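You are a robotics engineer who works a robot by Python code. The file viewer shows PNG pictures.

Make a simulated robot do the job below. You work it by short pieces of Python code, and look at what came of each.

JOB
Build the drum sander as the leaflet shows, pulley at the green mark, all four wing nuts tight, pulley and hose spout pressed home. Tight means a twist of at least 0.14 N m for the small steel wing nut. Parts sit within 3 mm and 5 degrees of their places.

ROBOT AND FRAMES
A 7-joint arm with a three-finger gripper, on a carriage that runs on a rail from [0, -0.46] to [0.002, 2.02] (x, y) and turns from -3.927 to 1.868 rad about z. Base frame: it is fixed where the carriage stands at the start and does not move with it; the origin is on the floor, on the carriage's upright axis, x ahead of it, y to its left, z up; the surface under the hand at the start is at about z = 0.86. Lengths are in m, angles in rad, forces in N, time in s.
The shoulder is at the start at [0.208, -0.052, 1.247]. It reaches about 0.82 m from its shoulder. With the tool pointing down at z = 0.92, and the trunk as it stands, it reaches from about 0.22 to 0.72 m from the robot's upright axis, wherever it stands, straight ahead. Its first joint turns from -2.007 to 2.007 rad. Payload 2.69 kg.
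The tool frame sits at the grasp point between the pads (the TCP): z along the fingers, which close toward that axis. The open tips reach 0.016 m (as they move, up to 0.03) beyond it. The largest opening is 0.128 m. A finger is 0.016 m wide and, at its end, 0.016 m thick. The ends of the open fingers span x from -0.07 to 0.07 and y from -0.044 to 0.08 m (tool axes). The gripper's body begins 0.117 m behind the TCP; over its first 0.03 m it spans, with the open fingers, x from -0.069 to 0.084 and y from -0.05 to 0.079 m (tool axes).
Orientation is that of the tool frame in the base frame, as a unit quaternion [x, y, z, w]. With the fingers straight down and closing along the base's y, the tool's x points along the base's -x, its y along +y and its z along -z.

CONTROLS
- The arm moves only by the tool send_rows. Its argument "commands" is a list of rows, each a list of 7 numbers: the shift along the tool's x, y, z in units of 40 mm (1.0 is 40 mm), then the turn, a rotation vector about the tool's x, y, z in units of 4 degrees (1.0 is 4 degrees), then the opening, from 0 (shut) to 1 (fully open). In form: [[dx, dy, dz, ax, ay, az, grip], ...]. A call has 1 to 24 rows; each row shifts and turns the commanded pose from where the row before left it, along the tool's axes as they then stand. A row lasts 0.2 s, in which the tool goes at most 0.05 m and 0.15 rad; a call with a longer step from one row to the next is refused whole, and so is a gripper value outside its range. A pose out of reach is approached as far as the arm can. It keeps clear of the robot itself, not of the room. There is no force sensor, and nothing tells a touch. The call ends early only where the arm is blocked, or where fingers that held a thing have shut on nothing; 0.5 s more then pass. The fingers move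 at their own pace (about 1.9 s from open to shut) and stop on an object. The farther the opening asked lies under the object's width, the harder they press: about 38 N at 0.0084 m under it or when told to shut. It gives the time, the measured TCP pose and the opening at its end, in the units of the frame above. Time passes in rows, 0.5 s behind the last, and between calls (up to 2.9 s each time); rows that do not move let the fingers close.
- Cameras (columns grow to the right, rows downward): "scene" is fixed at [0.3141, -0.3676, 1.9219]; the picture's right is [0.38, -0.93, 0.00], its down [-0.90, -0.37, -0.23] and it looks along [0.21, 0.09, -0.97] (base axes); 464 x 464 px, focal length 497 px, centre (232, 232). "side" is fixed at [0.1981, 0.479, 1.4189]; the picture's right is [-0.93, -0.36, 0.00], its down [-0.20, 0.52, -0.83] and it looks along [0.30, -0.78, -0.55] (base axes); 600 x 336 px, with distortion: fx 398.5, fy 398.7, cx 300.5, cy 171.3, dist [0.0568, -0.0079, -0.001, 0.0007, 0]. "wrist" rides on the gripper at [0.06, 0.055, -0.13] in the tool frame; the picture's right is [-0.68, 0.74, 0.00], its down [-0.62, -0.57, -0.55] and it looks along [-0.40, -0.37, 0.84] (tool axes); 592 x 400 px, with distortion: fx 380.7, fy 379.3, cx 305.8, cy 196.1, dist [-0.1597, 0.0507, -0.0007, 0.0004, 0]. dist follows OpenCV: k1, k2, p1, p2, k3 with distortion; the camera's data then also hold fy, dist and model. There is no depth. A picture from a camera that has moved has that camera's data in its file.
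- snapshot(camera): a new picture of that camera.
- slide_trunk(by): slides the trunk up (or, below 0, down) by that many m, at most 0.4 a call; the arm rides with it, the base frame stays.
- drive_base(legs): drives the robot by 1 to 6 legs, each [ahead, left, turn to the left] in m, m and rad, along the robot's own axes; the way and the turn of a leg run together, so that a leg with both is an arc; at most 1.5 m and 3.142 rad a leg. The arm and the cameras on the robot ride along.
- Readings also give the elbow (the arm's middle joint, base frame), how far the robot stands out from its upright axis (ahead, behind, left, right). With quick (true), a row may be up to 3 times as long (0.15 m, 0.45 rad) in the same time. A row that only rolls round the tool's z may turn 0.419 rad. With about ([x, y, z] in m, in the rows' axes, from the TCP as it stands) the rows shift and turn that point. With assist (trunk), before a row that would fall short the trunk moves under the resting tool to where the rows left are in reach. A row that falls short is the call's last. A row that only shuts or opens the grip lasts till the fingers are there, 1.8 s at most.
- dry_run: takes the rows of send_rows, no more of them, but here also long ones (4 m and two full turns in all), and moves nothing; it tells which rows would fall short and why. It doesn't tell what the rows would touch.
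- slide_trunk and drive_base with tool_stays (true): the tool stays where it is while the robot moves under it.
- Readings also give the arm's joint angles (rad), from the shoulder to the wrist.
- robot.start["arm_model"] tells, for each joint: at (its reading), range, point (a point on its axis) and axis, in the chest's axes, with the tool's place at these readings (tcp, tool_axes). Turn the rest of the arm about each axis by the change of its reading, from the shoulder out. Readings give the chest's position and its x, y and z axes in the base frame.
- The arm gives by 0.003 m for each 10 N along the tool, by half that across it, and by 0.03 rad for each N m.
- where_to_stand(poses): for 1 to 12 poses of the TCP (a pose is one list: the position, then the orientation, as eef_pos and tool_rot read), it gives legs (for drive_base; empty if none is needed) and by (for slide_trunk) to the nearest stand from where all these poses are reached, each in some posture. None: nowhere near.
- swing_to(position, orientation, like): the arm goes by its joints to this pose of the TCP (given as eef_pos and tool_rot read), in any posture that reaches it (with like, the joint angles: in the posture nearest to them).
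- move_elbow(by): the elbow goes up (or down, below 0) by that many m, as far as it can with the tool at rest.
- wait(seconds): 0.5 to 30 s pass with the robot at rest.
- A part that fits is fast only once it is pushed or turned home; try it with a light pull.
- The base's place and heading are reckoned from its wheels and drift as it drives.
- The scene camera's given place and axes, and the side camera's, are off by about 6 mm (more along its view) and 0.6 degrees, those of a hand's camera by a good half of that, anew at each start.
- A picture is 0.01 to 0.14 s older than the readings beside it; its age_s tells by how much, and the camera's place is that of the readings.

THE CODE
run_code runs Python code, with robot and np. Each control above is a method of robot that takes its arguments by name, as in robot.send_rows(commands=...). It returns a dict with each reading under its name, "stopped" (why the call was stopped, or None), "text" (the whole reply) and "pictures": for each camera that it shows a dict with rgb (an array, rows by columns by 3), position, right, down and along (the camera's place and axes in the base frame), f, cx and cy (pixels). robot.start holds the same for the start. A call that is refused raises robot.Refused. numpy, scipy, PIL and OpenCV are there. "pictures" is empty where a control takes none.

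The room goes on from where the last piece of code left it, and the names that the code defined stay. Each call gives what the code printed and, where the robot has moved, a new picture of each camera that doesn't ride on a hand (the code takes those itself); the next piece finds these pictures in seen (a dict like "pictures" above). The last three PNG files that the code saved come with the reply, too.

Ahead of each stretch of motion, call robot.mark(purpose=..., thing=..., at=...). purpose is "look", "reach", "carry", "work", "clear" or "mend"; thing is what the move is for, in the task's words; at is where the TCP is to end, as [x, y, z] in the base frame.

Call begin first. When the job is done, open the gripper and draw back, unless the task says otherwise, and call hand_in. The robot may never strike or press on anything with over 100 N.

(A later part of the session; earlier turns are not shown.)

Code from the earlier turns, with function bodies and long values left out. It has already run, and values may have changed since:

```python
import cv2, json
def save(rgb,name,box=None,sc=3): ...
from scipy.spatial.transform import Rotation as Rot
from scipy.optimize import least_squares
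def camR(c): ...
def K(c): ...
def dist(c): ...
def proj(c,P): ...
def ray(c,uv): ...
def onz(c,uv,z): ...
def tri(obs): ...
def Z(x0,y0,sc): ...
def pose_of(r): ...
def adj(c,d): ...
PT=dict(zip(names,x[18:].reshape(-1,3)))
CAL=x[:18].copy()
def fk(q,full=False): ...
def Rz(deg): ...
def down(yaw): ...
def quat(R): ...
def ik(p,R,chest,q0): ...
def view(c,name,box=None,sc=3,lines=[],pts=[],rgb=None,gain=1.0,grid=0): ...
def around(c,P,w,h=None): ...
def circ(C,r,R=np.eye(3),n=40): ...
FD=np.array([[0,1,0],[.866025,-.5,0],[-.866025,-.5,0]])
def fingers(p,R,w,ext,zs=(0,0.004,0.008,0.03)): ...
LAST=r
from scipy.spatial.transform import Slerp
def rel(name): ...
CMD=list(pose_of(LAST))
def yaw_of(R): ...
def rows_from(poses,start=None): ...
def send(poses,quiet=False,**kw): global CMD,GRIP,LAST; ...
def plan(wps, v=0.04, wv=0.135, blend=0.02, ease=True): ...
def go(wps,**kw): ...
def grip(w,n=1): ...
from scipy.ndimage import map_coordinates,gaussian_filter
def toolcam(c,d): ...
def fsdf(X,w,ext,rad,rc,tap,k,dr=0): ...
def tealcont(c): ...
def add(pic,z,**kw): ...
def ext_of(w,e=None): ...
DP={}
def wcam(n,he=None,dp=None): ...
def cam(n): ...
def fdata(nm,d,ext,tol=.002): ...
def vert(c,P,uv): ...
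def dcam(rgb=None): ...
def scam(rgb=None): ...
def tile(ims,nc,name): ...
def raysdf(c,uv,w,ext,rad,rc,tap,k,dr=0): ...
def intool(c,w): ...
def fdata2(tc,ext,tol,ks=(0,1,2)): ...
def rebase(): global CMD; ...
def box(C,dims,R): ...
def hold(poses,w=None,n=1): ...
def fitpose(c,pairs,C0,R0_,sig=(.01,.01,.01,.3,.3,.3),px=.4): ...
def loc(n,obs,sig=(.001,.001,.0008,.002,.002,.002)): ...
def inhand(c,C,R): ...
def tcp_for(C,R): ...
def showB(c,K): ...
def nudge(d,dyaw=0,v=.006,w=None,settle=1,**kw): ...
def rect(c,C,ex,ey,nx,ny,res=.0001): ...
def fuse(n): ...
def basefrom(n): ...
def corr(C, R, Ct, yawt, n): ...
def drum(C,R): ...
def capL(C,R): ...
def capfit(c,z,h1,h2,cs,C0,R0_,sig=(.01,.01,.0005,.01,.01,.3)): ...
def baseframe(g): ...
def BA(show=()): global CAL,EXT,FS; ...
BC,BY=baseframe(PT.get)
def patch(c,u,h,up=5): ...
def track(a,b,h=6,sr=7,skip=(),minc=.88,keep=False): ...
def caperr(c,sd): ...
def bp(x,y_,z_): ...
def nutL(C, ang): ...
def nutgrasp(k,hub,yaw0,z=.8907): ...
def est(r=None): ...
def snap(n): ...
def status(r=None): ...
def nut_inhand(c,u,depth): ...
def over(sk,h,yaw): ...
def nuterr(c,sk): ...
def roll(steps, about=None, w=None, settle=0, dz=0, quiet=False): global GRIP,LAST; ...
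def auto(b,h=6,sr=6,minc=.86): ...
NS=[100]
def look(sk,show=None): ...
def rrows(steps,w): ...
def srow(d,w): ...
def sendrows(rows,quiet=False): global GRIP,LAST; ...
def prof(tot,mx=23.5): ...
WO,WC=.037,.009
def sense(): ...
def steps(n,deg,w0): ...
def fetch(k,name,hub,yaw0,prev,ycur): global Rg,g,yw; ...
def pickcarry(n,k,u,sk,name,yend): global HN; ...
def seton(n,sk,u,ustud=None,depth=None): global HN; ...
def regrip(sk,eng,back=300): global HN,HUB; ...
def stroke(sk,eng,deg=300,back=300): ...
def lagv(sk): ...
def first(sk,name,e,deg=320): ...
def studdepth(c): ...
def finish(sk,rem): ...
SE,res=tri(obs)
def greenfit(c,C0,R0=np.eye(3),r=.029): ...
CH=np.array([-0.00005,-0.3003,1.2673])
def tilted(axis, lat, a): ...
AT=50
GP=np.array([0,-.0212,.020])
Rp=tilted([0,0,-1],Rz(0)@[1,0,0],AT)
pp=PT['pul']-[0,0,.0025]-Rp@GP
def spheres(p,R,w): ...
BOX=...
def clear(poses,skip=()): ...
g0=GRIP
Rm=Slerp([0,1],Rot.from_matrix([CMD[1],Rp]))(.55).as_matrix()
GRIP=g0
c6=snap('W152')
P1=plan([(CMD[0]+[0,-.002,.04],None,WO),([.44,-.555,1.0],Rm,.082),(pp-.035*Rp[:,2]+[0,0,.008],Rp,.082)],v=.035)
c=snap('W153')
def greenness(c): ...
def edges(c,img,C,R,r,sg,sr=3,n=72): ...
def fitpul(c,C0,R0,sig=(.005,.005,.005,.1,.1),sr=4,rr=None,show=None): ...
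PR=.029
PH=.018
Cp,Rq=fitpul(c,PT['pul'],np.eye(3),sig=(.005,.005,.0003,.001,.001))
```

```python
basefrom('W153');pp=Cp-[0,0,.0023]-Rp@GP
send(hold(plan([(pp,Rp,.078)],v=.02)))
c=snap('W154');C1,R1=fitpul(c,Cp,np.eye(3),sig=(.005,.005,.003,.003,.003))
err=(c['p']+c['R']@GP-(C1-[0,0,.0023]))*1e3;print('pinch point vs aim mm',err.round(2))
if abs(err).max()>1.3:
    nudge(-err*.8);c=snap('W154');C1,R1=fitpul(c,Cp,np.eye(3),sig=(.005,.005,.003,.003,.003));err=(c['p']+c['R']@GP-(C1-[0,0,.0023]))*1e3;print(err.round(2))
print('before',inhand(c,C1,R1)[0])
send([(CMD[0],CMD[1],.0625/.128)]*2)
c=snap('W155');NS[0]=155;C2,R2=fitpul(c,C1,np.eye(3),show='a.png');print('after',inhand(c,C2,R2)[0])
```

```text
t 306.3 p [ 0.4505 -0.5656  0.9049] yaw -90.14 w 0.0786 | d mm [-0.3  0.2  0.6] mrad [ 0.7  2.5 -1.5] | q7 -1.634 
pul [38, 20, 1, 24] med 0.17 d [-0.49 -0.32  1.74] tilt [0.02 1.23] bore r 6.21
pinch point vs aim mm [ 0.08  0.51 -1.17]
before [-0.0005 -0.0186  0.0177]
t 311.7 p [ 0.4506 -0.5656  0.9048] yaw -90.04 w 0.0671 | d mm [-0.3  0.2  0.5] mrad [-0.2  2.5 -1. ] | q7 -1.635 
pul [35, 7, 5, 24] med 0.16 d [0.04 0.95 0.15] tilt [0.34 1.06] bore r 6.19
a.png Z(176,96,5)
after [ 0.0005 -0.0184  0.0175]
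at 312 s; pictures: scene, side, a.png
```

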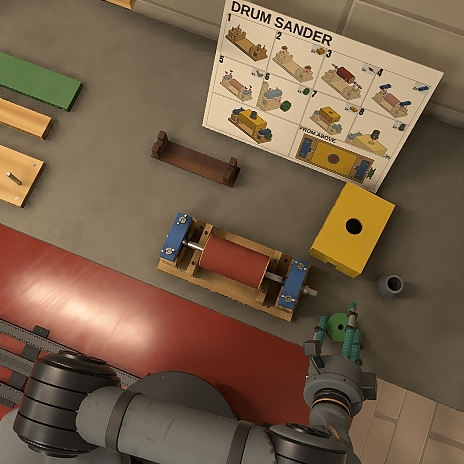

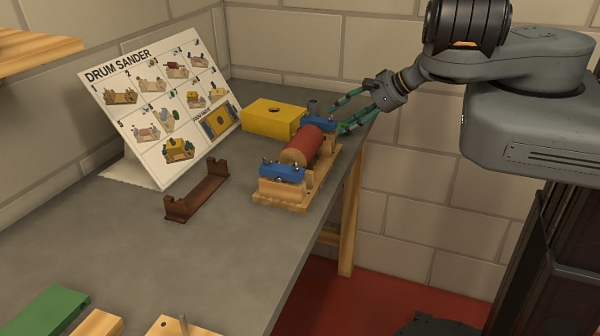

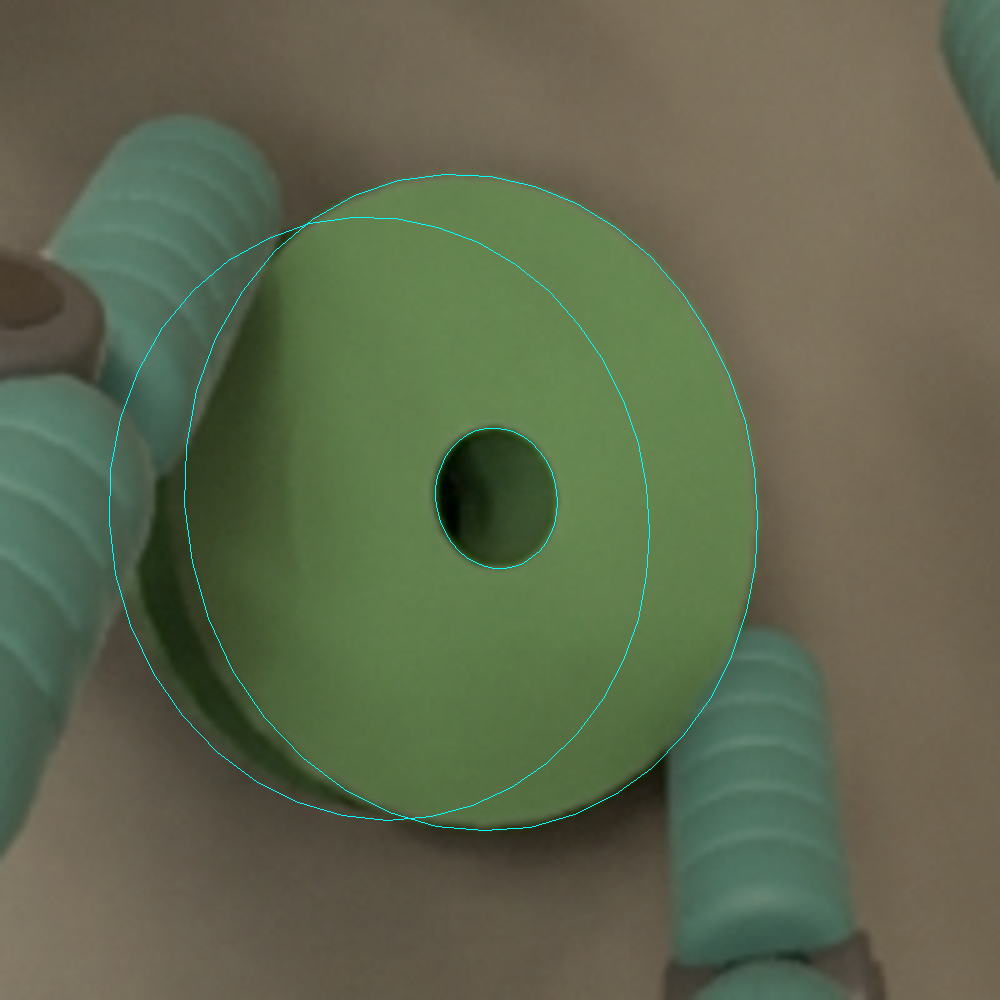

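```python
Rflat=np.diag([1,-1,-1.])          # pulley frame: z into the face
HC=np.array([0.0001,-.0189,.0185]);HAX=c['R'].T@[0,0,-1];print(HAX,np.degrees(np.arctan2(-HAX[1],HAX[2])))
REF=inhand(c,C2,R2)
PHI=15;Ri=tilted([0,1,0],[np.sin(np.radians(PHI)),0,-np.cos(np.radians(PHI))],AT)
def align(R):
    a=R@HAX;return Rot.from_rotvec(np.cross(a,[0.0015,1,0])).as_matrix()@R
Ri=align(Ri)
C0_=CMD[0]+CMD[1]@HC;Ch=SE+[0,-.018-.014,0]
sl=Slerp([0,1],Rot.from_matrix([CMD[1],Ri]));print(np.degrees(Rot.from_matrix(CMD[1].T@Ri).magnitude()))
wp=[(C0_+[0,0,.03],.03),([.462,-.56,.945],.45),([.482,-.545,.94],.88),(Ch,1)]
P2=plan([(np.array(C)-sl(t).as_matrix()@HC,sl(t).as_matrix(),None) for C,t in wp],v=.025,wv=.135,blend=.015)
print(len(P2),clear(P2[1:]))
print(robot.dry_run(commands=rows_from(P2[:24]))['text'])
q=np.array(LAST['joint angles'])
for p,R,g in P2[::2]+P2[-1:]:
    q,er=ik(p,R,CH,q);pts=fk(q,True)[2]+CH;print(q.round(2),(p+R@HC).round(3),'wrist',pts[5].round(3),'elb',pts[3].round(3))
```

```text
[ 0.0002 -0.7644  0.6447] 49.855260225631895
111.86576817714115
17 {'plate': (np.float64(60.4), 15), 'capR': (np.float64(53.1), 15), 'capL': (np.float64(292.1), 0), 'drum': (np.float64(111.1), 15), 'shaft': (np.float64(28.5), 15), 'hood': (np.float64(35.8), 15), 'spout': (np.float64(38.8), 10), 'table': (np.float64(25.5), 15), 'wall': (np.float64(112.4), 13)}
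every row is in reach
[-0.6   2.03  1.26  1.71  1.3   0.99 -1.59] [ 0.453 -0.566  0.889] wrist [ 0.239 -0.566  1.098] elb [ 0.229 -0.494  1.322]
[-0.52  1.9   1.11  1.82  1.26  0.87 -1.27] [ 0.454 -0.565  0.915] wrist [ 0.263 -0.574  1.144] elb [ 0.247 -0.491  1.364]
[-0.34  1.66  1.    1.88  1.15  0.75 -0.81] [ 0.457 -0.563  0.926] wrist [ 0.296 -0.592  1.177] elb [ 0.273 -0.501  1.393]
[-0.12  1.36  0.92  1.92  0.94  0.69 -0.29] [ 0.46  -0.561  0.939] wrist [ 0.33  -0.616  1.203] elb [ 0.296 -0.518  1.414]
[0.06 1.1  0.91 1.87 0.68 0.74 0.23] [ 0.465 -0.557  0.944] wrist [ 0.362 -0.645  1.21 ] elb [ 0.316 -0.538  1.416]
[0.2  0.9  0.97 1.74 0.46 0.89 0.64] [ 0.471 -0.551  0.942] wrist [ 0.39  -0.675  1.202] elb [ 0.331 -0.56   1.4  ]
[0.31 0.74 1.07 1.57 0.3  1.09 0.94] [ 0.478 -0.547  0.941] wrist [ 0.413 -0.706  1.185] elb [ 0.342 -0.583  1.373]
[0.4  0.62 1.19 1.42 0.23 1.28 1.15] [ 0.485 -0.533  0.937] wrist [ 0.428 -0.727  1.157] elb [ 0.351 -0.6    1.34 ]
[0.42 0.58 1.25 1.37 0.22 1.34 1.23] [ 0.489 -0.523  0.933] wrist [ 0.433 -0.729  1.142] elb [ 0.354 -0.605  1.326]
[0.42 0.58 1.25 1.37 0.22 1.34 1.23] [ 0.489 -0.523  0.933] wrist [ 0.433 -0.729  1.142] elb [ 0.354 -0.605  1.326]
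at 312 s; pictures: scene, side
```

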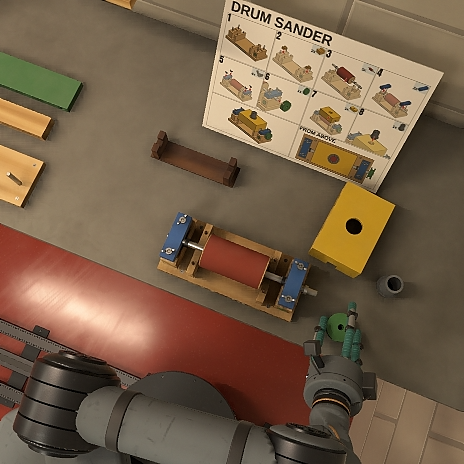

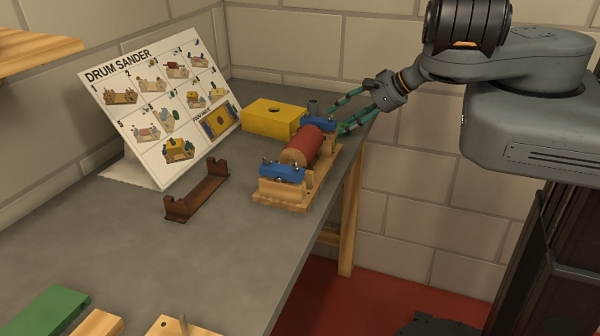

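```python
robot.mark(purpose='carry',thing='pulley',at=list(P2[-1][0]))
send(hold(P2));print(LAST['joint angles'],LAST['elbow'],LAST['chest position'])
c=snap('W156');NS[0]=156
C3,R3=fitpul(c,c['p']+c['R']@REF[0],c['R']@REF[1]);print(inhand(c,C3,R3)[0],REF[0])
Ry=Rot.from_euler('x',90,degrees=True).as_matrix()
view(c,'a.png',None,3,[circ(C3,PR,R3),circ(C3,.0062,R3),circ(SE,.0048,Ry)],pts=[PT[k] for k in PT if k[0] in 'stpwb' and k[:2]!='b1' and k!='pul' and (PT[k]-c['position'])@c['along']>.08],gain=1.4)
```

```text
t 315.7 p [ 0.4883 -0.5492  0.9346] yaw -167.59 w 0.0671 | d mm [ 0.  -0.3 -0.4] mrad [-0.2  2.3  4.9] | q7 1.239 
[0.499, 0.485, 1.229, 1.407, 0.246, 1.316, 1.239] [0.3571, -0.6102, 1.3311] [-0.0001, -0.3011, 1.2659]
pul [37, 10, 0, 7] med 0.15 d [-0.15  3.65 -0.85] tilt [-1.81 -5.33] bore r 7.21
[ 0.0001 -0.0207  0.0205] [ 0.0005 -0.0184  0.0175]
a.png Z(0,0,3)
at 316 s; pictures: scene, side, a.png
```

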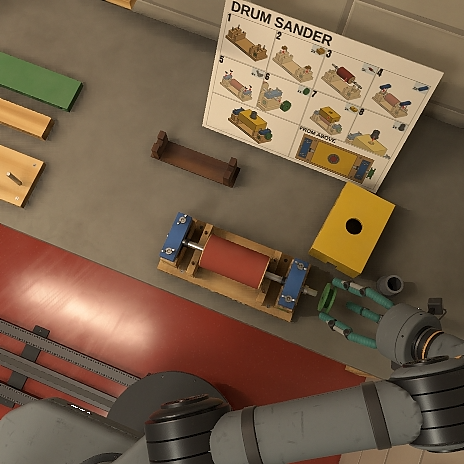

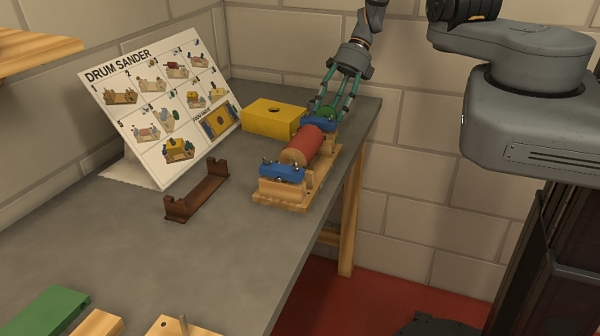

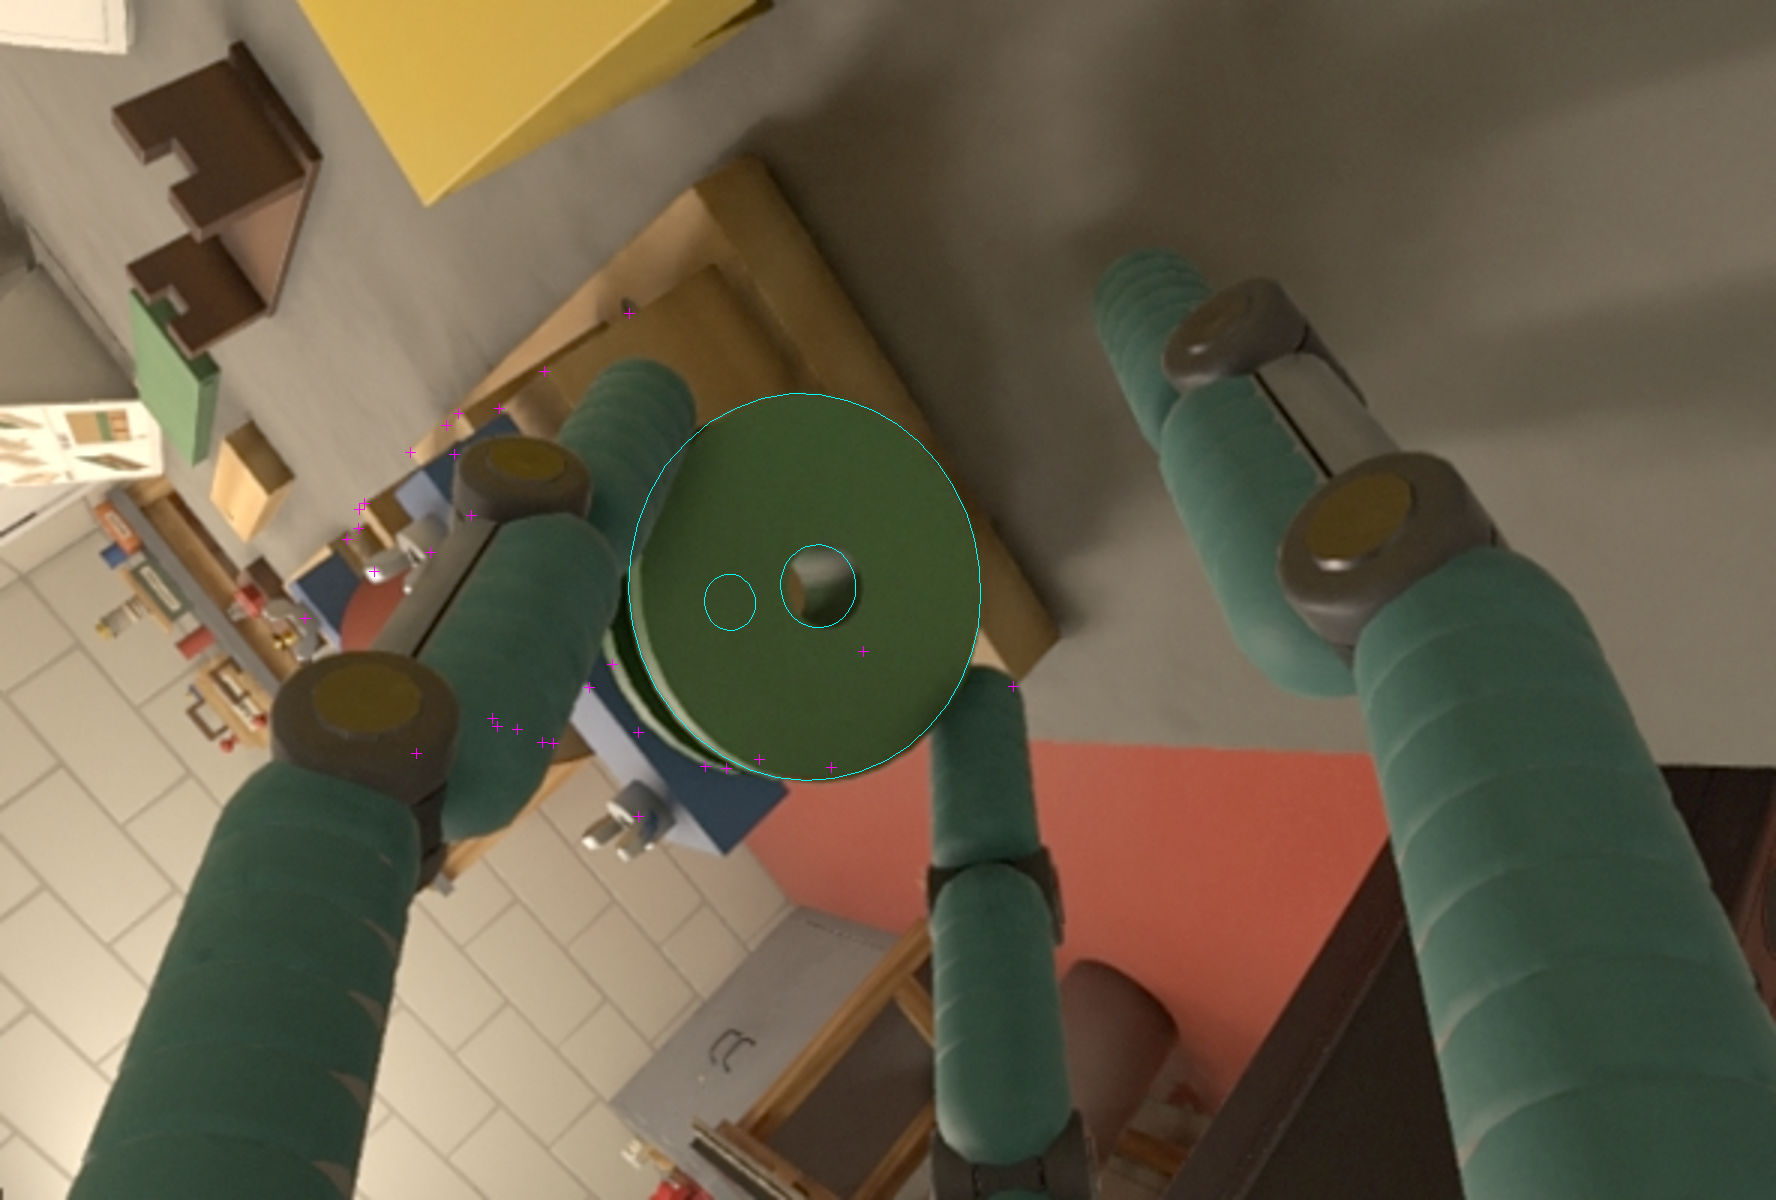

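```python
ims=[]
for k in ('W155','W156'):
    cc=cam(k);C=cc['p']+cc['R']@REF[0];R=cc['R']@REF[1]
    ims.append(view(cc,None,(190,120,340,270),6.5,[circ(C,PR,R),circ(C,.0062,R),circ(C-R[:,2]*PH,PR,R),circ(C-R[:,2]*PH,.0062,R)],gain=1.6))
tile(ims,2,'a.png')
Bm=Rz(BY)
def boxl(lo,hi):
    L=[]
    for i in range(3):
        for a in (0,1):
            for b in (0,1):
                P=np.zeros((8,3));P[:,i]=np.linspace(lo[i],hi[i],8);P[:,(i+1)%3]=(lo,hi)[a][(i+1)%3];P[:,(i+2)%3]=(lo,hi)[b][(i+2)%3];L.append(np.array([bp(*p) for p in P]))
    return L
view(c,'b.png',(110,30,370,300),6,gain=1.5)
tile([view(cam(k),None,(130,10,390,170),3.8,gain=1.3) for k in ('W135','W146')]+[view(cam('W123'),None,(250,10,510,170),3.8,gain=1.3),view(cam('W152'),None,(200,80,460,240),3.8,gain=1.3)],2,'c.png')
print({k:(Bm.T@(PT[k]-BC)*1e3).round(1) for k in PT if k[0] in 'tbs'})
```

```text
b.png Z(110,30,6)
{'sLF': array([ 34. , 125. , 957.2]), 'sLN': array([-33.9, 124.9, 957.3]), 'sRF': array([  34. , -124.9,  957.3]), 'sRN': array([ -34.3, -124.3,  957.3]), 'bLN': array([-64.1, 150.5, 878.2]), 'bLF': array([ 64.6, 150.1, 878.2]), 'bRN': array([ -64.6, -149.3,  878.3]), 'scLN': array([-52.1,  96.9, 878.4]), 'scRN': array([-52. , -97. , 878.4]), 'tL_LN': array([-49.7, 141.7, 922.8]), 'tL_RN': array([-49.9, 108.5, 922.9]), 'tR_RF': array([  49.8, -141.9,  922.9]), 'tR_RN': array([ -49.9, -141.7,  922.8]), 'spt': array([  81.1, -317.8,  912.9]), 'b1a': array([ 92.9, 202.5, 875.4]), 'b1b': array([ 87.8, 179.6, 875.5]), 'b1c': array([ 58.7, 186.1, 875.5]), 'b1d': array([ 64.2, 209.3, 875.5]), 'tL_LF': array([ 49.5, 142. , 922.8]), 'b1e': array([  6.8, 190.9, 875.5]), 'b1f': array([ 17.6, 212.1, 875.5]), 'b1h': array([ 33.6, 177. , 875.5]), 'tL_RF': array([ 49.7, 108. , 922.9]), 'scRF': array([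 52.1, -97. , 878.4]), 'tR_LF': array([  49.9, -108.1,  922.9]), 'tR_LN': array([ -49.8, -108.2,  922.9]), 'scLF': array([ 52. ,  97. , 878.4])}
at 316 s; pictures: a.png, b.png, c.png
```

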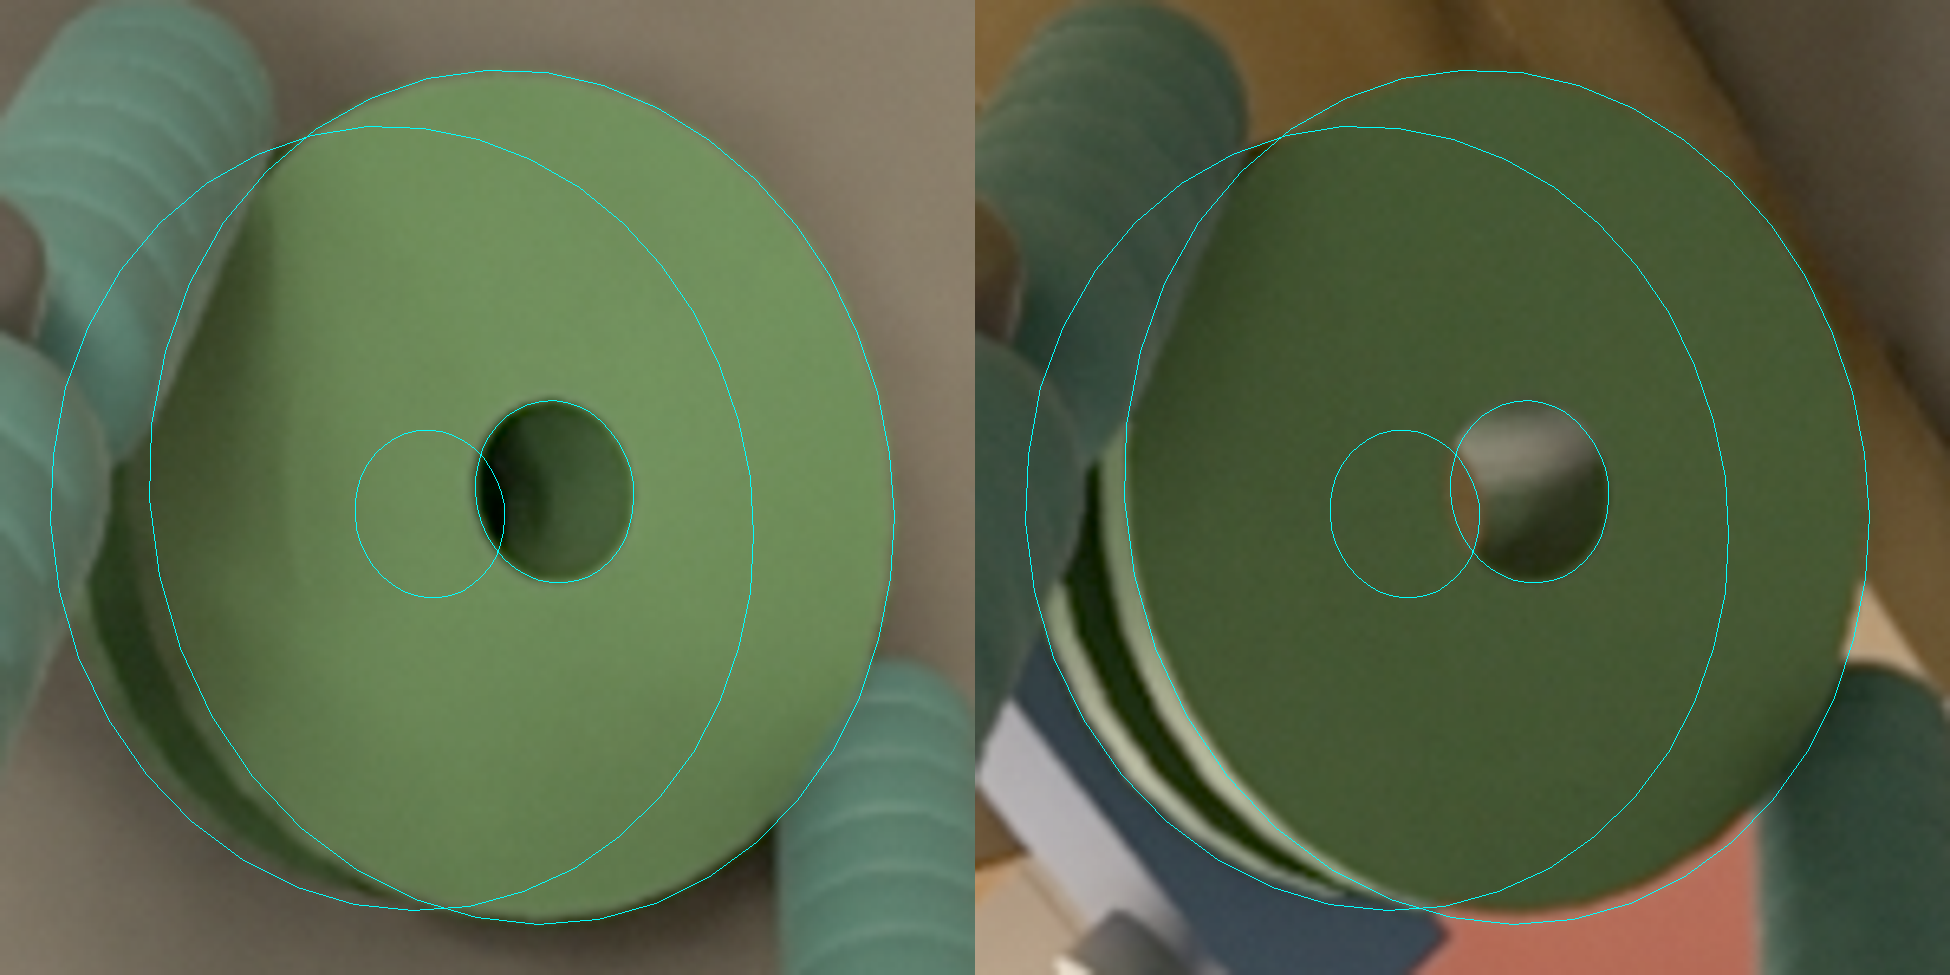

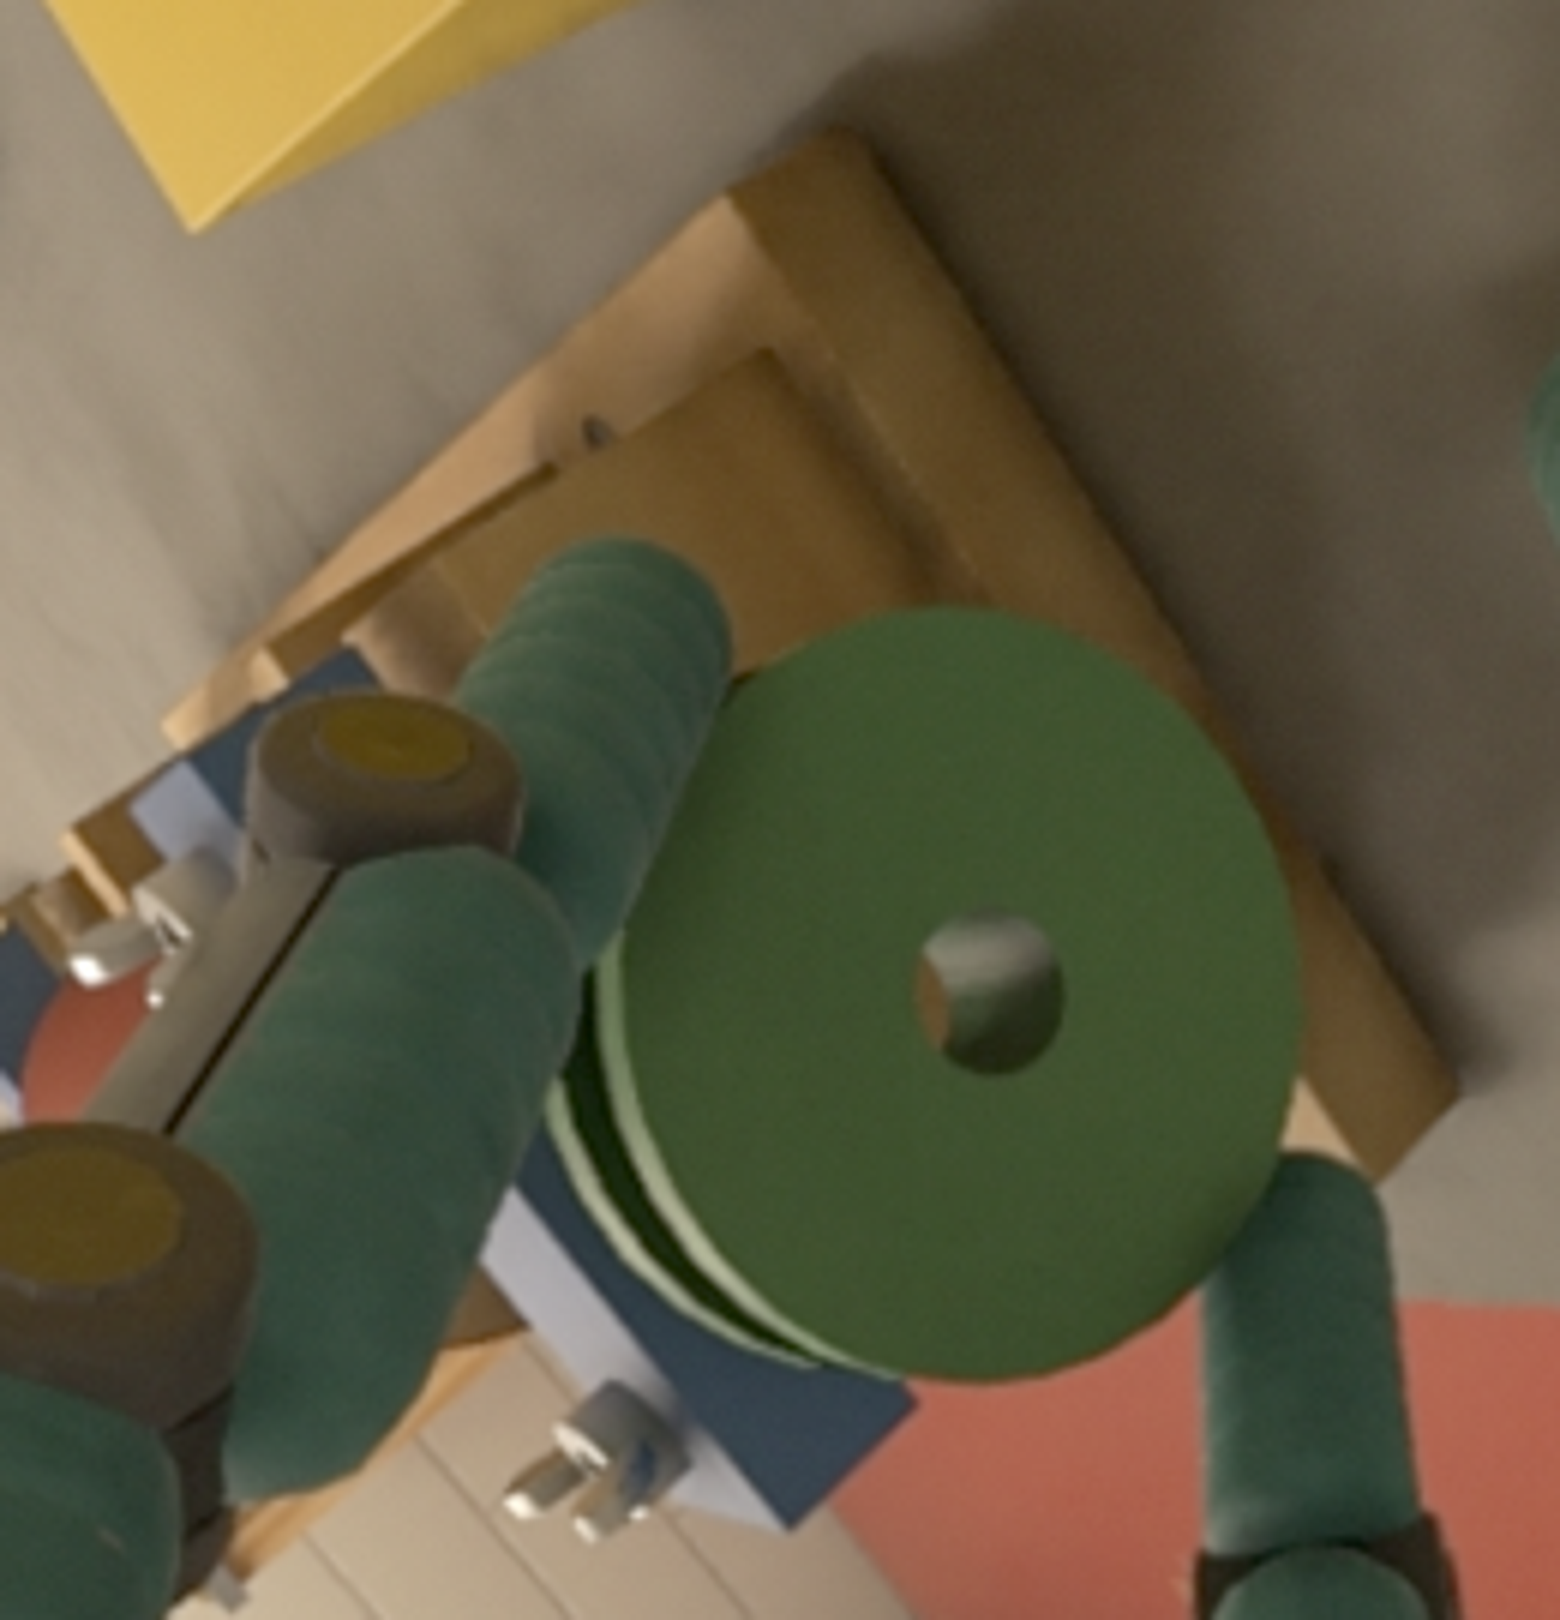

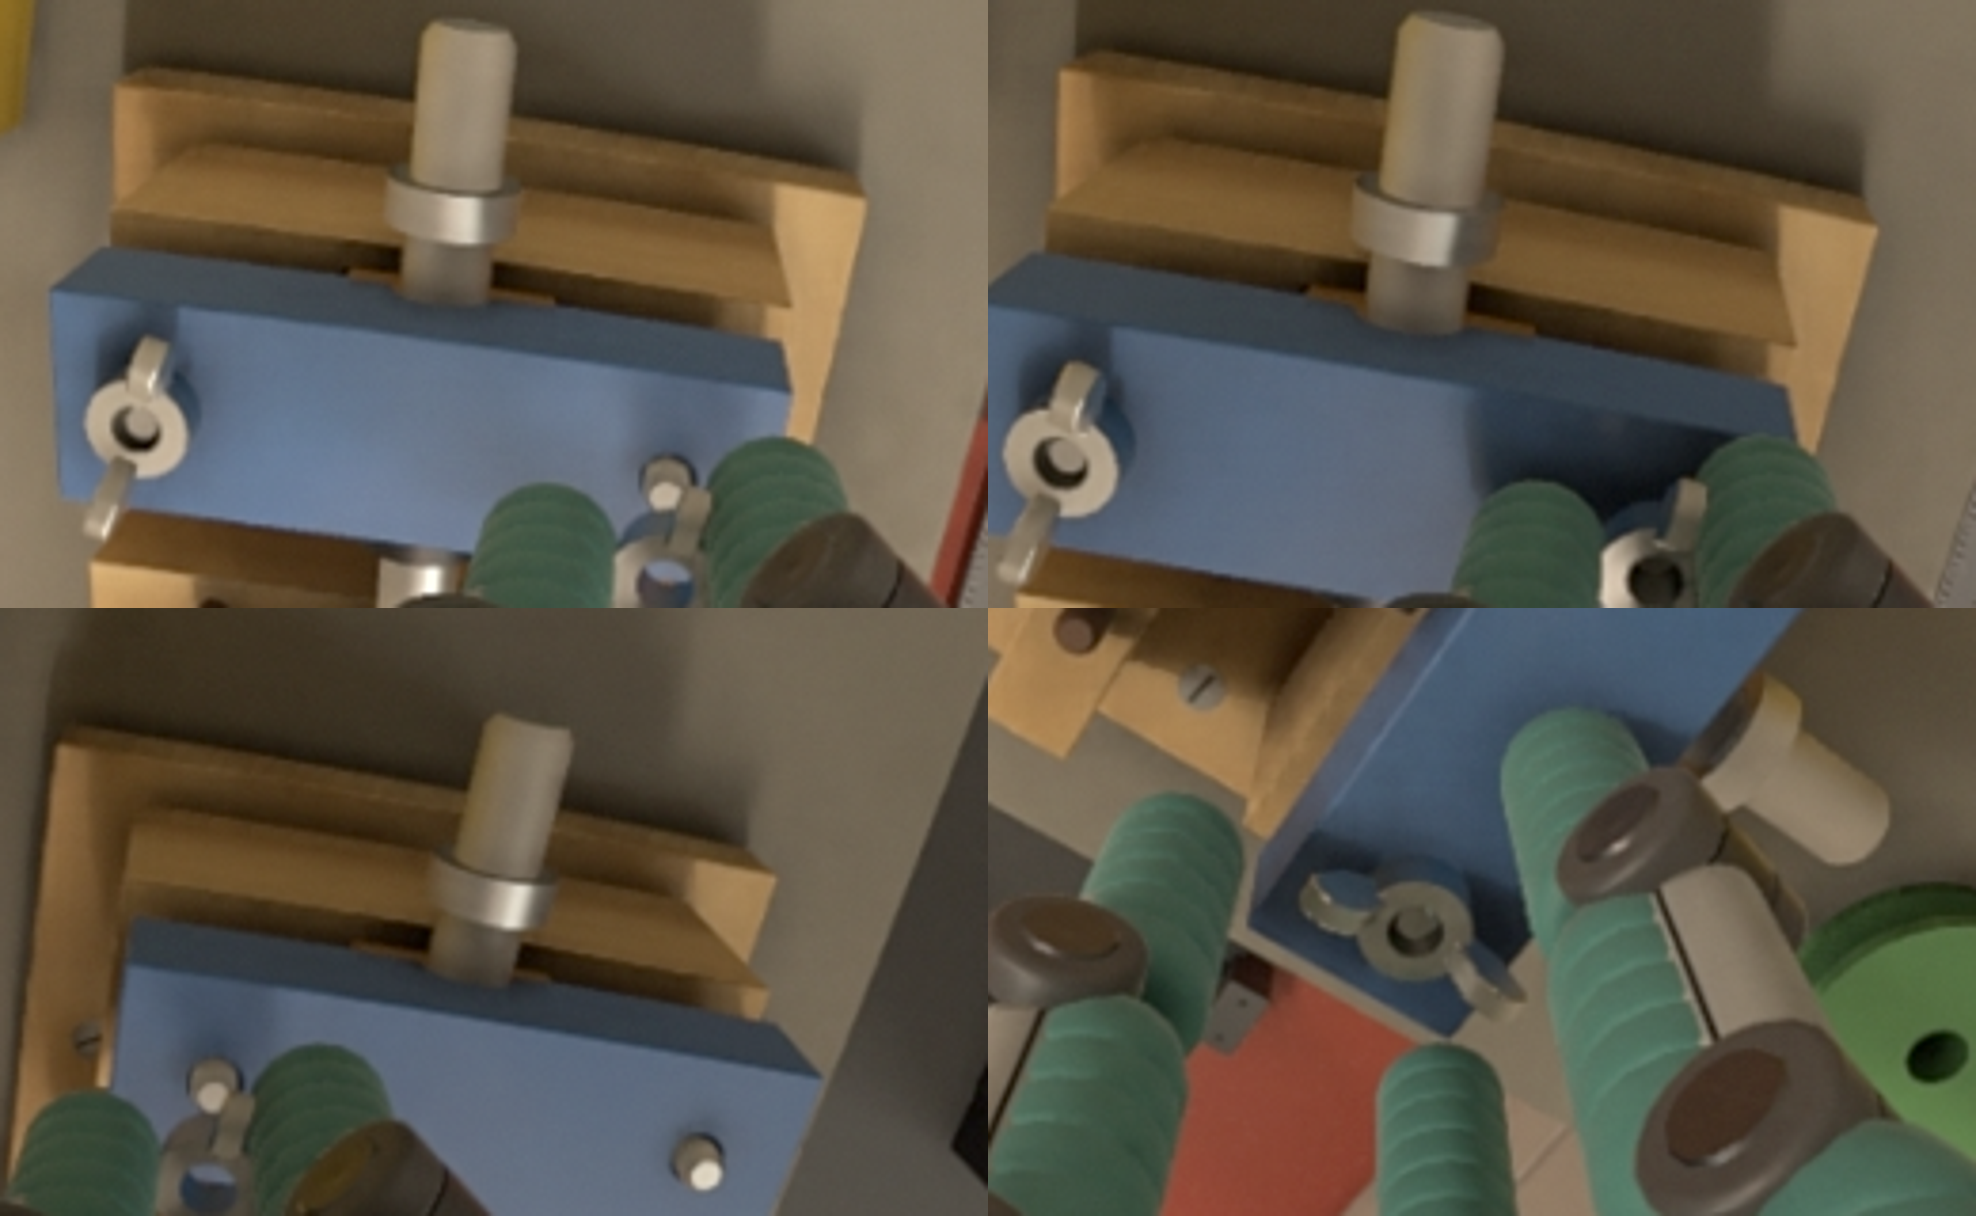

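```python
za=Z(130,10,3.8);zb=Z(250,10,3.8);zc=Z(200,80,3.8);zd=Z(110,30,6)
O={'W135':dict(ctFO=za(51,291),cbFO=za(104,247),ctNO=za(791,392),cbNO=za(779,340),ctFI=za(60,497),plF=za(114,85),plN=za(866,198),piF=za(112,209),piN=za(791,307),pbF=za(195,146)),
'W146':dict(cbFO=za(46,253),cbNO=za(798,386),plF=za(70,70),plN=za(890,226),piF=za(61,205),piN=za(808,346)),
'W123':dict(cbFO=zb(134,312),ctFO=zb(126,354),cbNO=zb(774,415),ctNO=zb(822,470),plF=zb(56,135),plN=zb(776,268),piN=zb(767,380)),
'W152':dict(ctNO=zc(462,429)),
'W156':dict(plF=zd(725,193),plN=zd(1380,1183),pbF=zd(770,346),piF=zd(426,553),piFI=zd(341,637),cbFO=zd(352,646),ctFO=zd(187,760),ctFI=zd(129,808),cbNO=zd(919,1405),ctNO=zd(789,1532),bLF=zd(160,723))}
for k,uv in (('W135',(297,117)),('W123',(322,127)),('W146',(300,100))):
    u=proj(cam(k),bp(0,-.160,.933))[0];O[k]['se']=np.round(u-55)+np.array(uv)/5
M0=dict(ctFO=(bp(.046,-.138,.953),.002),cbFO=(bp(.046,-.138,.935),.002),ctNO=(bp(-.046,-.138,.953),.002),cbNO=(bp(-.046,-.138,.935),.002),ctFI=(bp(.046,-.112,.953),.002),plF=(bp(.0648,-.1498,.878),.0003),plN=(bp(-.0648,-.1498,.878),.0003),piF=(bp(.0498,-.1418,.9229),.0002),piN=(bp(-.0498,-.1418,.9229),.0002),pbF=(bp(.05,-.142,.878),.0004),piFI=(PT['tR_LF'],.0002),bLF=(PT['bLF'],.0004),se=(SE,.0003))
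ks=list(M0);ns=list(O);sg=np.array([.0015]*3+[.004]*3)
def f(x):
    P=dict(zip(ks,x[:3*len(ks)].reshape(-1,3)));d=x[3*len(ks):].reshape(-1,6);r=[]
    for n_,dp in zip(ns,d):
        cc=wcam(n_,dp=dp);r+=[((proj(cc,np.array([M0[k][0]+P[k] for k in O[n_]]))-np.array(list(O[n_].values())))/.35).ravel(),dp/sg]
    return np.concatenate(r+[P[k]/M0[k][1] for k in ks])
r=least_squares(f,np.zeros(3*len(ks)+6*len(ns)),x_scale=.001,loss='soft_l1',f_scale=2)
MP={k:M0[k][0]+v for k,v in zip(ks,r.x[:3*len(ks)].reshape(-1,3))}
for k in ks: print(k,(Bm.T@(MP[k]-BC)*1e3).round(1),end=' ')
DP['W156']=r.x[-6:];print('\n',(r.x[-6:]*1e3).round(2),'sd',(np.sqrt(np.diag(np.linalg.inv(r.jac.T@r.jac)))[-6:]*1e3).round(2))
c=cam('W156');print((proj(c,np.array([MP[k] for k in O['W156']]))-np.array(list(O['W156'].values()))).round(1).T)
# pulley fit by colour distance from the face
def fitpul2(c,C0,R0,sig=(.0004,.003,.003,.05,.01),sr=3,show=None):
    # pose in the tool frame, z into the face
    tc=toolcam(c,CAL[12:18]);a=np.stack([gaussian_filter(c['rgb'][...,i].astype(float),.5) for i in range(3)],-1);x=np.zeros(6)
    pose=lambda x:(C0+x[:3],R0@Rot.from_rotvec([x[3],x[4],0]).as_matrix())
    def ed(C,R,r,n,s_):
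        t=np.linspace(0,2*np.pi,n,endpoint=False);d=np.c_[np.cos(t),np.sin(t),0*t]@R.T;u=proj(tc,C+r*d);tn=np.roll(u,-1,0)-np.roll(u,1,0);N=np.c_[tn[:,1],-tn[:,0]];N/=np.linalg.norm(N,axis=1)[:,None];s=np.arange(-s_,s_+.01,.05)
        F=lambda o:np.stack([map_coordinates(a[...,i],[u[:,1,None]+N[:,1,None]*(s+o)-.5,u[:,0,None]+N[:,0,None]*(s+o)-.5],order=3) for i in range(3)],-1)
        g=np.linalg.norm(F(.6)-F(-.6),axis=2);i=g.argmax(1);fr=((C+r*d-tc['position'])*d).sum(1)/.175
        return t,u+N*s[i][:,None],N,g.max(1)*((i>2)&(i<len(s)-3)),fr
    for it in range(3):
        C,R=pose(x);E=[];s_=sr if it==0 else 1.5
        for r_,h,n_ in ((PR,0,120),(PR,PH,120),(.0062,0,30)):
            t,u,N,g,fr=ed(C+R[:,2]*h,R,r_,n_,s_);m=(g>8)&~((u[:,0]<238-(u[:,1]-140)*.46))
            if h: m&=fr<-.12
            E.append((t[m],u[m],N[m],r_,h))
        def f(x):
            C,R=pose(x)
            return np.r_[np.concatenate([((proj(tc,C+R[:,2]*h+(r_+(x[5] if r_>.01 else 0))*np.c_[np.cos(t),np.sin(t),0*t]@R.T)-u)*N).sum(1) for t,u,N,r_,h in E if len(t)])/.6,x/np.r_[sig,.00015]]
        r=least_squares(f,x,x_scale=.001,loss='cauchy',f_scale=1);x=r.x
    C,R=pose(x);print('pul',[len(e[0]) for e in E],'med %.2f'%np.median(abs(r.fun[:-6]*.6)),'C',(C*1e3).round(2),'tilt',np.degrees(x[3:5]).round(2),'dr %.2f'%(x[5]*1e3))
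    if show: view(tc,show,(190,120,340,270),6.5,[circ(C,PR,R,90),circ(C,.0062,R),circ(C+R[:,2]*PH,PR,R,90),circ(C+R[:,2]*PH,.0062,R)],gain=1.5)
    return C,R
HR=np.c_[[1,0,0],np.cross(HAX,[1,0,0]),HAX]
fitpul2(cam('W155'),HC,HR);HC2,HR2=fitpul2(c,HC,HR,show='a.png')
def pulerr(c,HC_,HR_):
    Co=c['p']+c['R']@HC_;ax=c['R']@HR_[:,2];e=(Co+ax*PH-MP['se'])*1e3;print('bore mouth vs shaft end mm',e.round(2),'axis deg (x,z)',np.degrees(ax[[0,2]]).round(2));return e,ax
pulerr(c,HC,HR);pulerr(c,HC2,HR2)
Sn=scam(seen['scene']['rgb']);Cw=c['p']+c['R']@HC2;Rw=c['R']@HR2
view(Sn,'b.png',(295,270,355,325),16,[circ(Cw,PR,Rw),circ(Cw+Rw[:,2]*PH,PR,Rw),circ(MP['se'],.005,Ry)],gain=1.3)
```

```text
ctFO [  47.4 -139.3  952.8] cbFO [  47.3 -139.2  933.6] ctNO [ -47.8 -139.8  953.1] cbNO [ -47.6 -140.1  933.9] ctFI [  47.5 -110.   953.1] plF [  64.6 -149.8  877.9] plN [ -64.8 -149.7  877.6] piF [  49.8 -141.9  922.8] piN [ -49.7 -141.9  922.9] pbF [  49.8 -141.6  878.3] piFI [  49.8 -108.1  923. ] bLF [ 64.7 150.1 878.2] se [  -0.4 -175.3  933.4] 
 [ 0.05  0.17  0.78 -1.26  2.03 -0.16] sd [0.27 0.47 0.37 1.96 2.36 1.81]
[[-0.4 -0.3 -0.3  1.4  0.1  0.2 -0.2 -0.1 -0.1  0.1  0.1]
 [-0.3  0.5 -0.5  1.  -0.3  0.2 -0.2 -0.  -0.2  0.1  0.1]]
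pul [91, 0, 30] med 0.10 C [  0.03 -19.13  18.8 ] tilt [0.07 0.36] dr -0.07
pul [90, 15, 26] med 0.15 C [  0.18 -18.94  18.6 ] tilt [0.06 0.61] dr -0.19
a.png Z(190,120,6.5)
bore mouth vs shaft end mm [ -0.11 -14.16   0.05] axis deg (x,z) [-0.18 -0.08]
bore mouth vs shaft end mm [  0.16 -14.06   0.08] axis deg (x,z) [0.39 0.13]
b.png Z(295,270,16)
at 316 s; pictures: a.png, b.png
```

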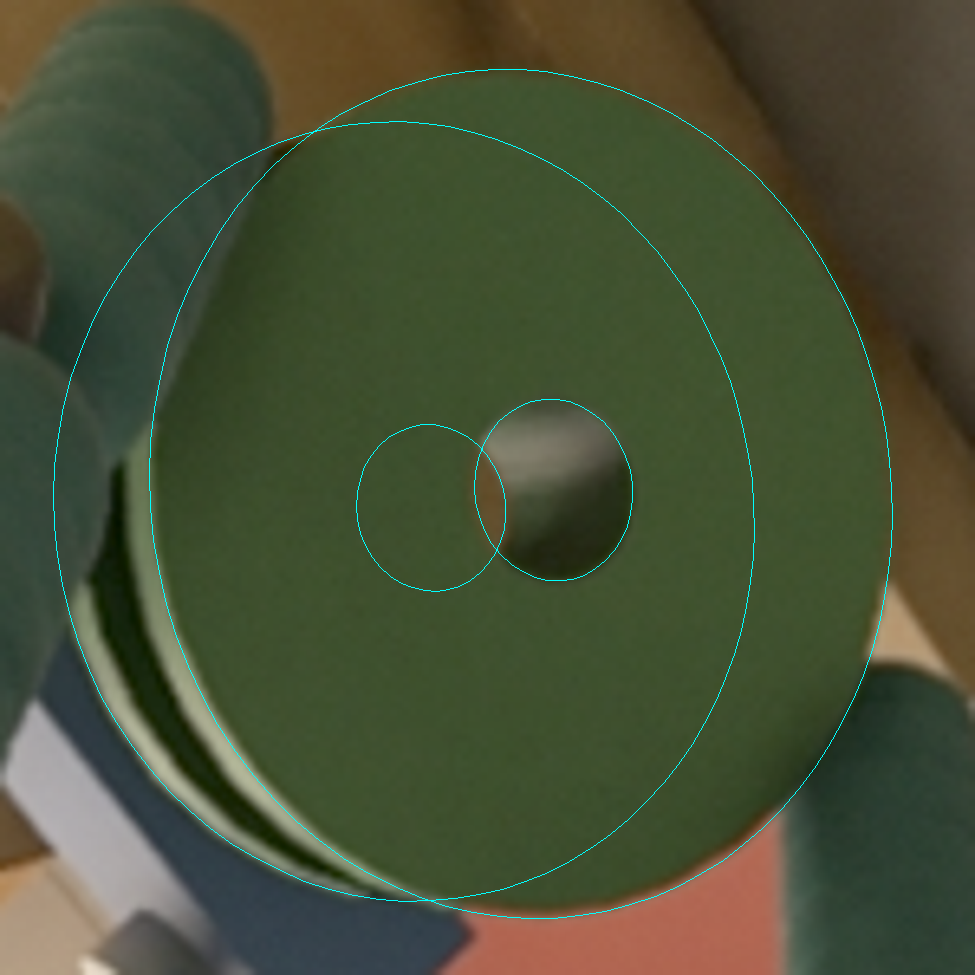

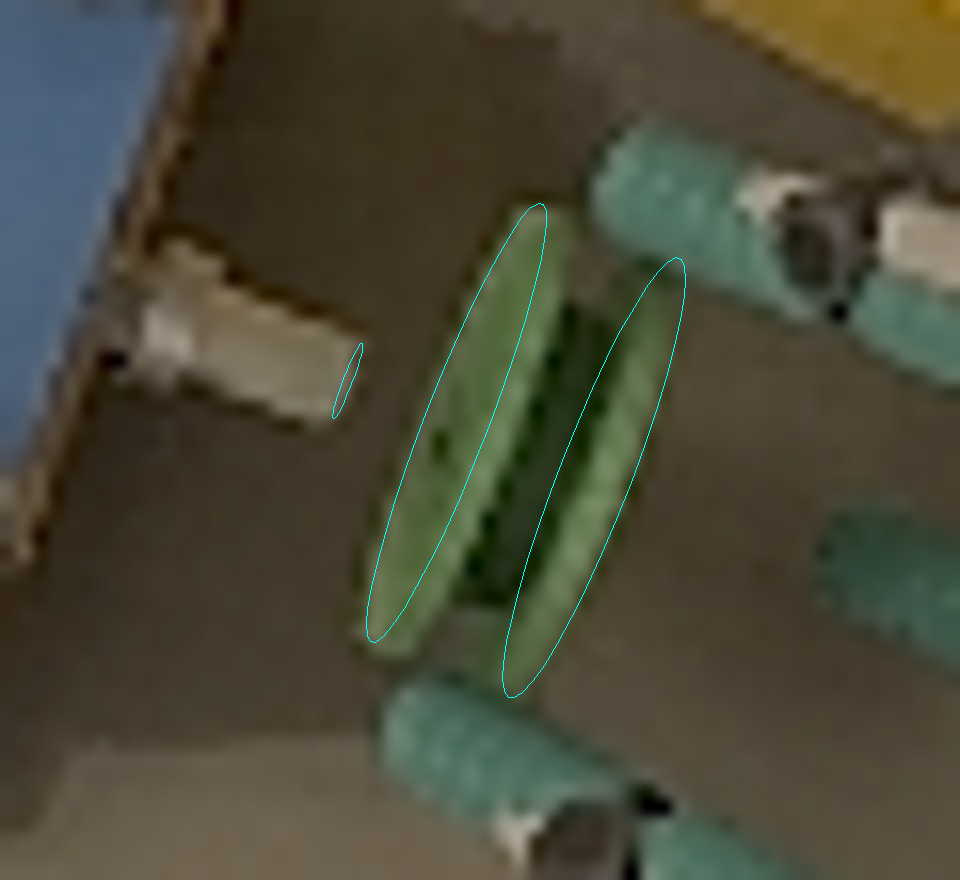

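```python
def ony(c,u,y):
    d=ray(c,u);o=np.array(c['position']);return o+d*((y-o[1])/d[:,1])[:,None]
FE={k:O['W156'][k] for k in ('plF','pbF','piFI','cbFO','ctFO','ctFI','cbNO','ctNO','plN','bLF')};FY={k:MP[k][1] for k in FE}
FE['h1']=zd(192,236);FY['h1']=PT['h1'][1];FE['nut']=zd(600,1440);FY['nut']=-.441;FE['plbN']=zd(1462,1093);FY['plbN']=-.465;FE['plbF']=zd(843,120);FY['plbF']=-.465
def locy(b,h=5,sr=6):
    snap(b);ca=cam('W156');DP[b]=DP['W156'].copy();cb=cam(b);obs=[];up=5;used=[]
    for k,u in FE.items():
        P=ony(ca,np.array([u]),FY[k])[0];v=proj(cb,P)[0]
        if not(h<v[0]<592-h and h<v[1]<400-h): continue
        t=np.arange(-h*up,h*up+1)/up;X,Y=np.meshgrid(t+v[0],t+v[1]);U=proj(ca,ony(cb,np.c_[X.ravel(),Y.ravel()],P[1])).reshape(len(t),len(t),2).astype(np.float32)-.5
        T=cv2.remap(ca['rgb'],U[...,0],U[...,1],cv2.INTER_CUBIC).astype(np.float32)
        m=cv2.matchTemplate(patch(cb,v,h+sr),T,cv2.TM_CCOEFF_NORMED);_,mx,_,l=cv2.minMaxLoc(m)
        if mx>.93 and 2<min(l) and max(l)<2*sr*up-2: obs.append((P,v+np.array(l)/up-sr));used.append(k)
    if obs:
        P=np.array([o[0] for o in obs]);U=np.array([o[1] for o in obs]);sig=np.array([.0006]*3+[.002]*3)
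        r=least_squares(lambda x:np.r_[((proj(wcam(b,dp=x+DP['W156']),P)-U)/.4).ravel(),x/sig],np.zeros(6),x_scale=.001,loss='cauchy',f_scale=2.5);DP[b]=r.x+DP['W156']
        print('locy',used,'med %.2f'%np.median(abs(r.fun[:-6]*.4)),(r.x*1e3).round(1))
    return cam(b)
def pstep(d,v=.005,show=None):
    global HC2,HR2
    nudge(d,v=v);NS[0]+=1;c=locy('W%d'%NS[0]);HC2,HR2=fitpul2(c,HC,HR,sr=4,show=show);e,ax=pulerr(c,HC2,HR2);lag=(c['p']-CMD[0])*1e3;print('lag mm',lag.round(2));return c,e,lag
basefrom('W156')
robot.mark(purpose='work',thing='pulley',at=list(CMD[0]+[0,.036,0]))
c,e,lag=pstep([0,13.5,0],v=.01)
if np.hypot(e[0],e[2])<1.2:
    c,e,lag=pstep([-.7*e[0],7-e[1],-.7*e[2]],v=.004,show='a.png')
Sn=scam(robot.snapshot(camera='scene')['pictures']['scene']['rgb']);view(Sn,'b.png',(290,265,350,320),14,gain=1.3)
```

```text
t 316.7 p [ 0.4882 -0.5354  0.9351] yaw -167.47 w 0.0671 | d mm [-0.2  0.1 -0.3] mrad [-3.1  2.2  7.4] | q7 1.229 
locy ['plF', 'pbF', 'piFI', 'cbFO', 'ctFI', 'cbNO', 'ctNO', 'bLF', 'h1', 'nut', 'plbN', 'plbF'] med 0.18 [-0.2 -0.1 -0.4  2.3  0.6 -0.6]
pul [56, 8, 22] med 0.19 C [ -0.11 -19.67  19.21] tilt [-8.05 -2.51] dr -0.03
bore mouth vs shaft end mm [-0.88  0.37 -2.64] axis deg (x,z) [-0.67 -8.51]
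lag mm [-0.37  0.19  0.08]
b.png Z(290,265,14)
at 317 s; pictures: scene, side, b.png
```

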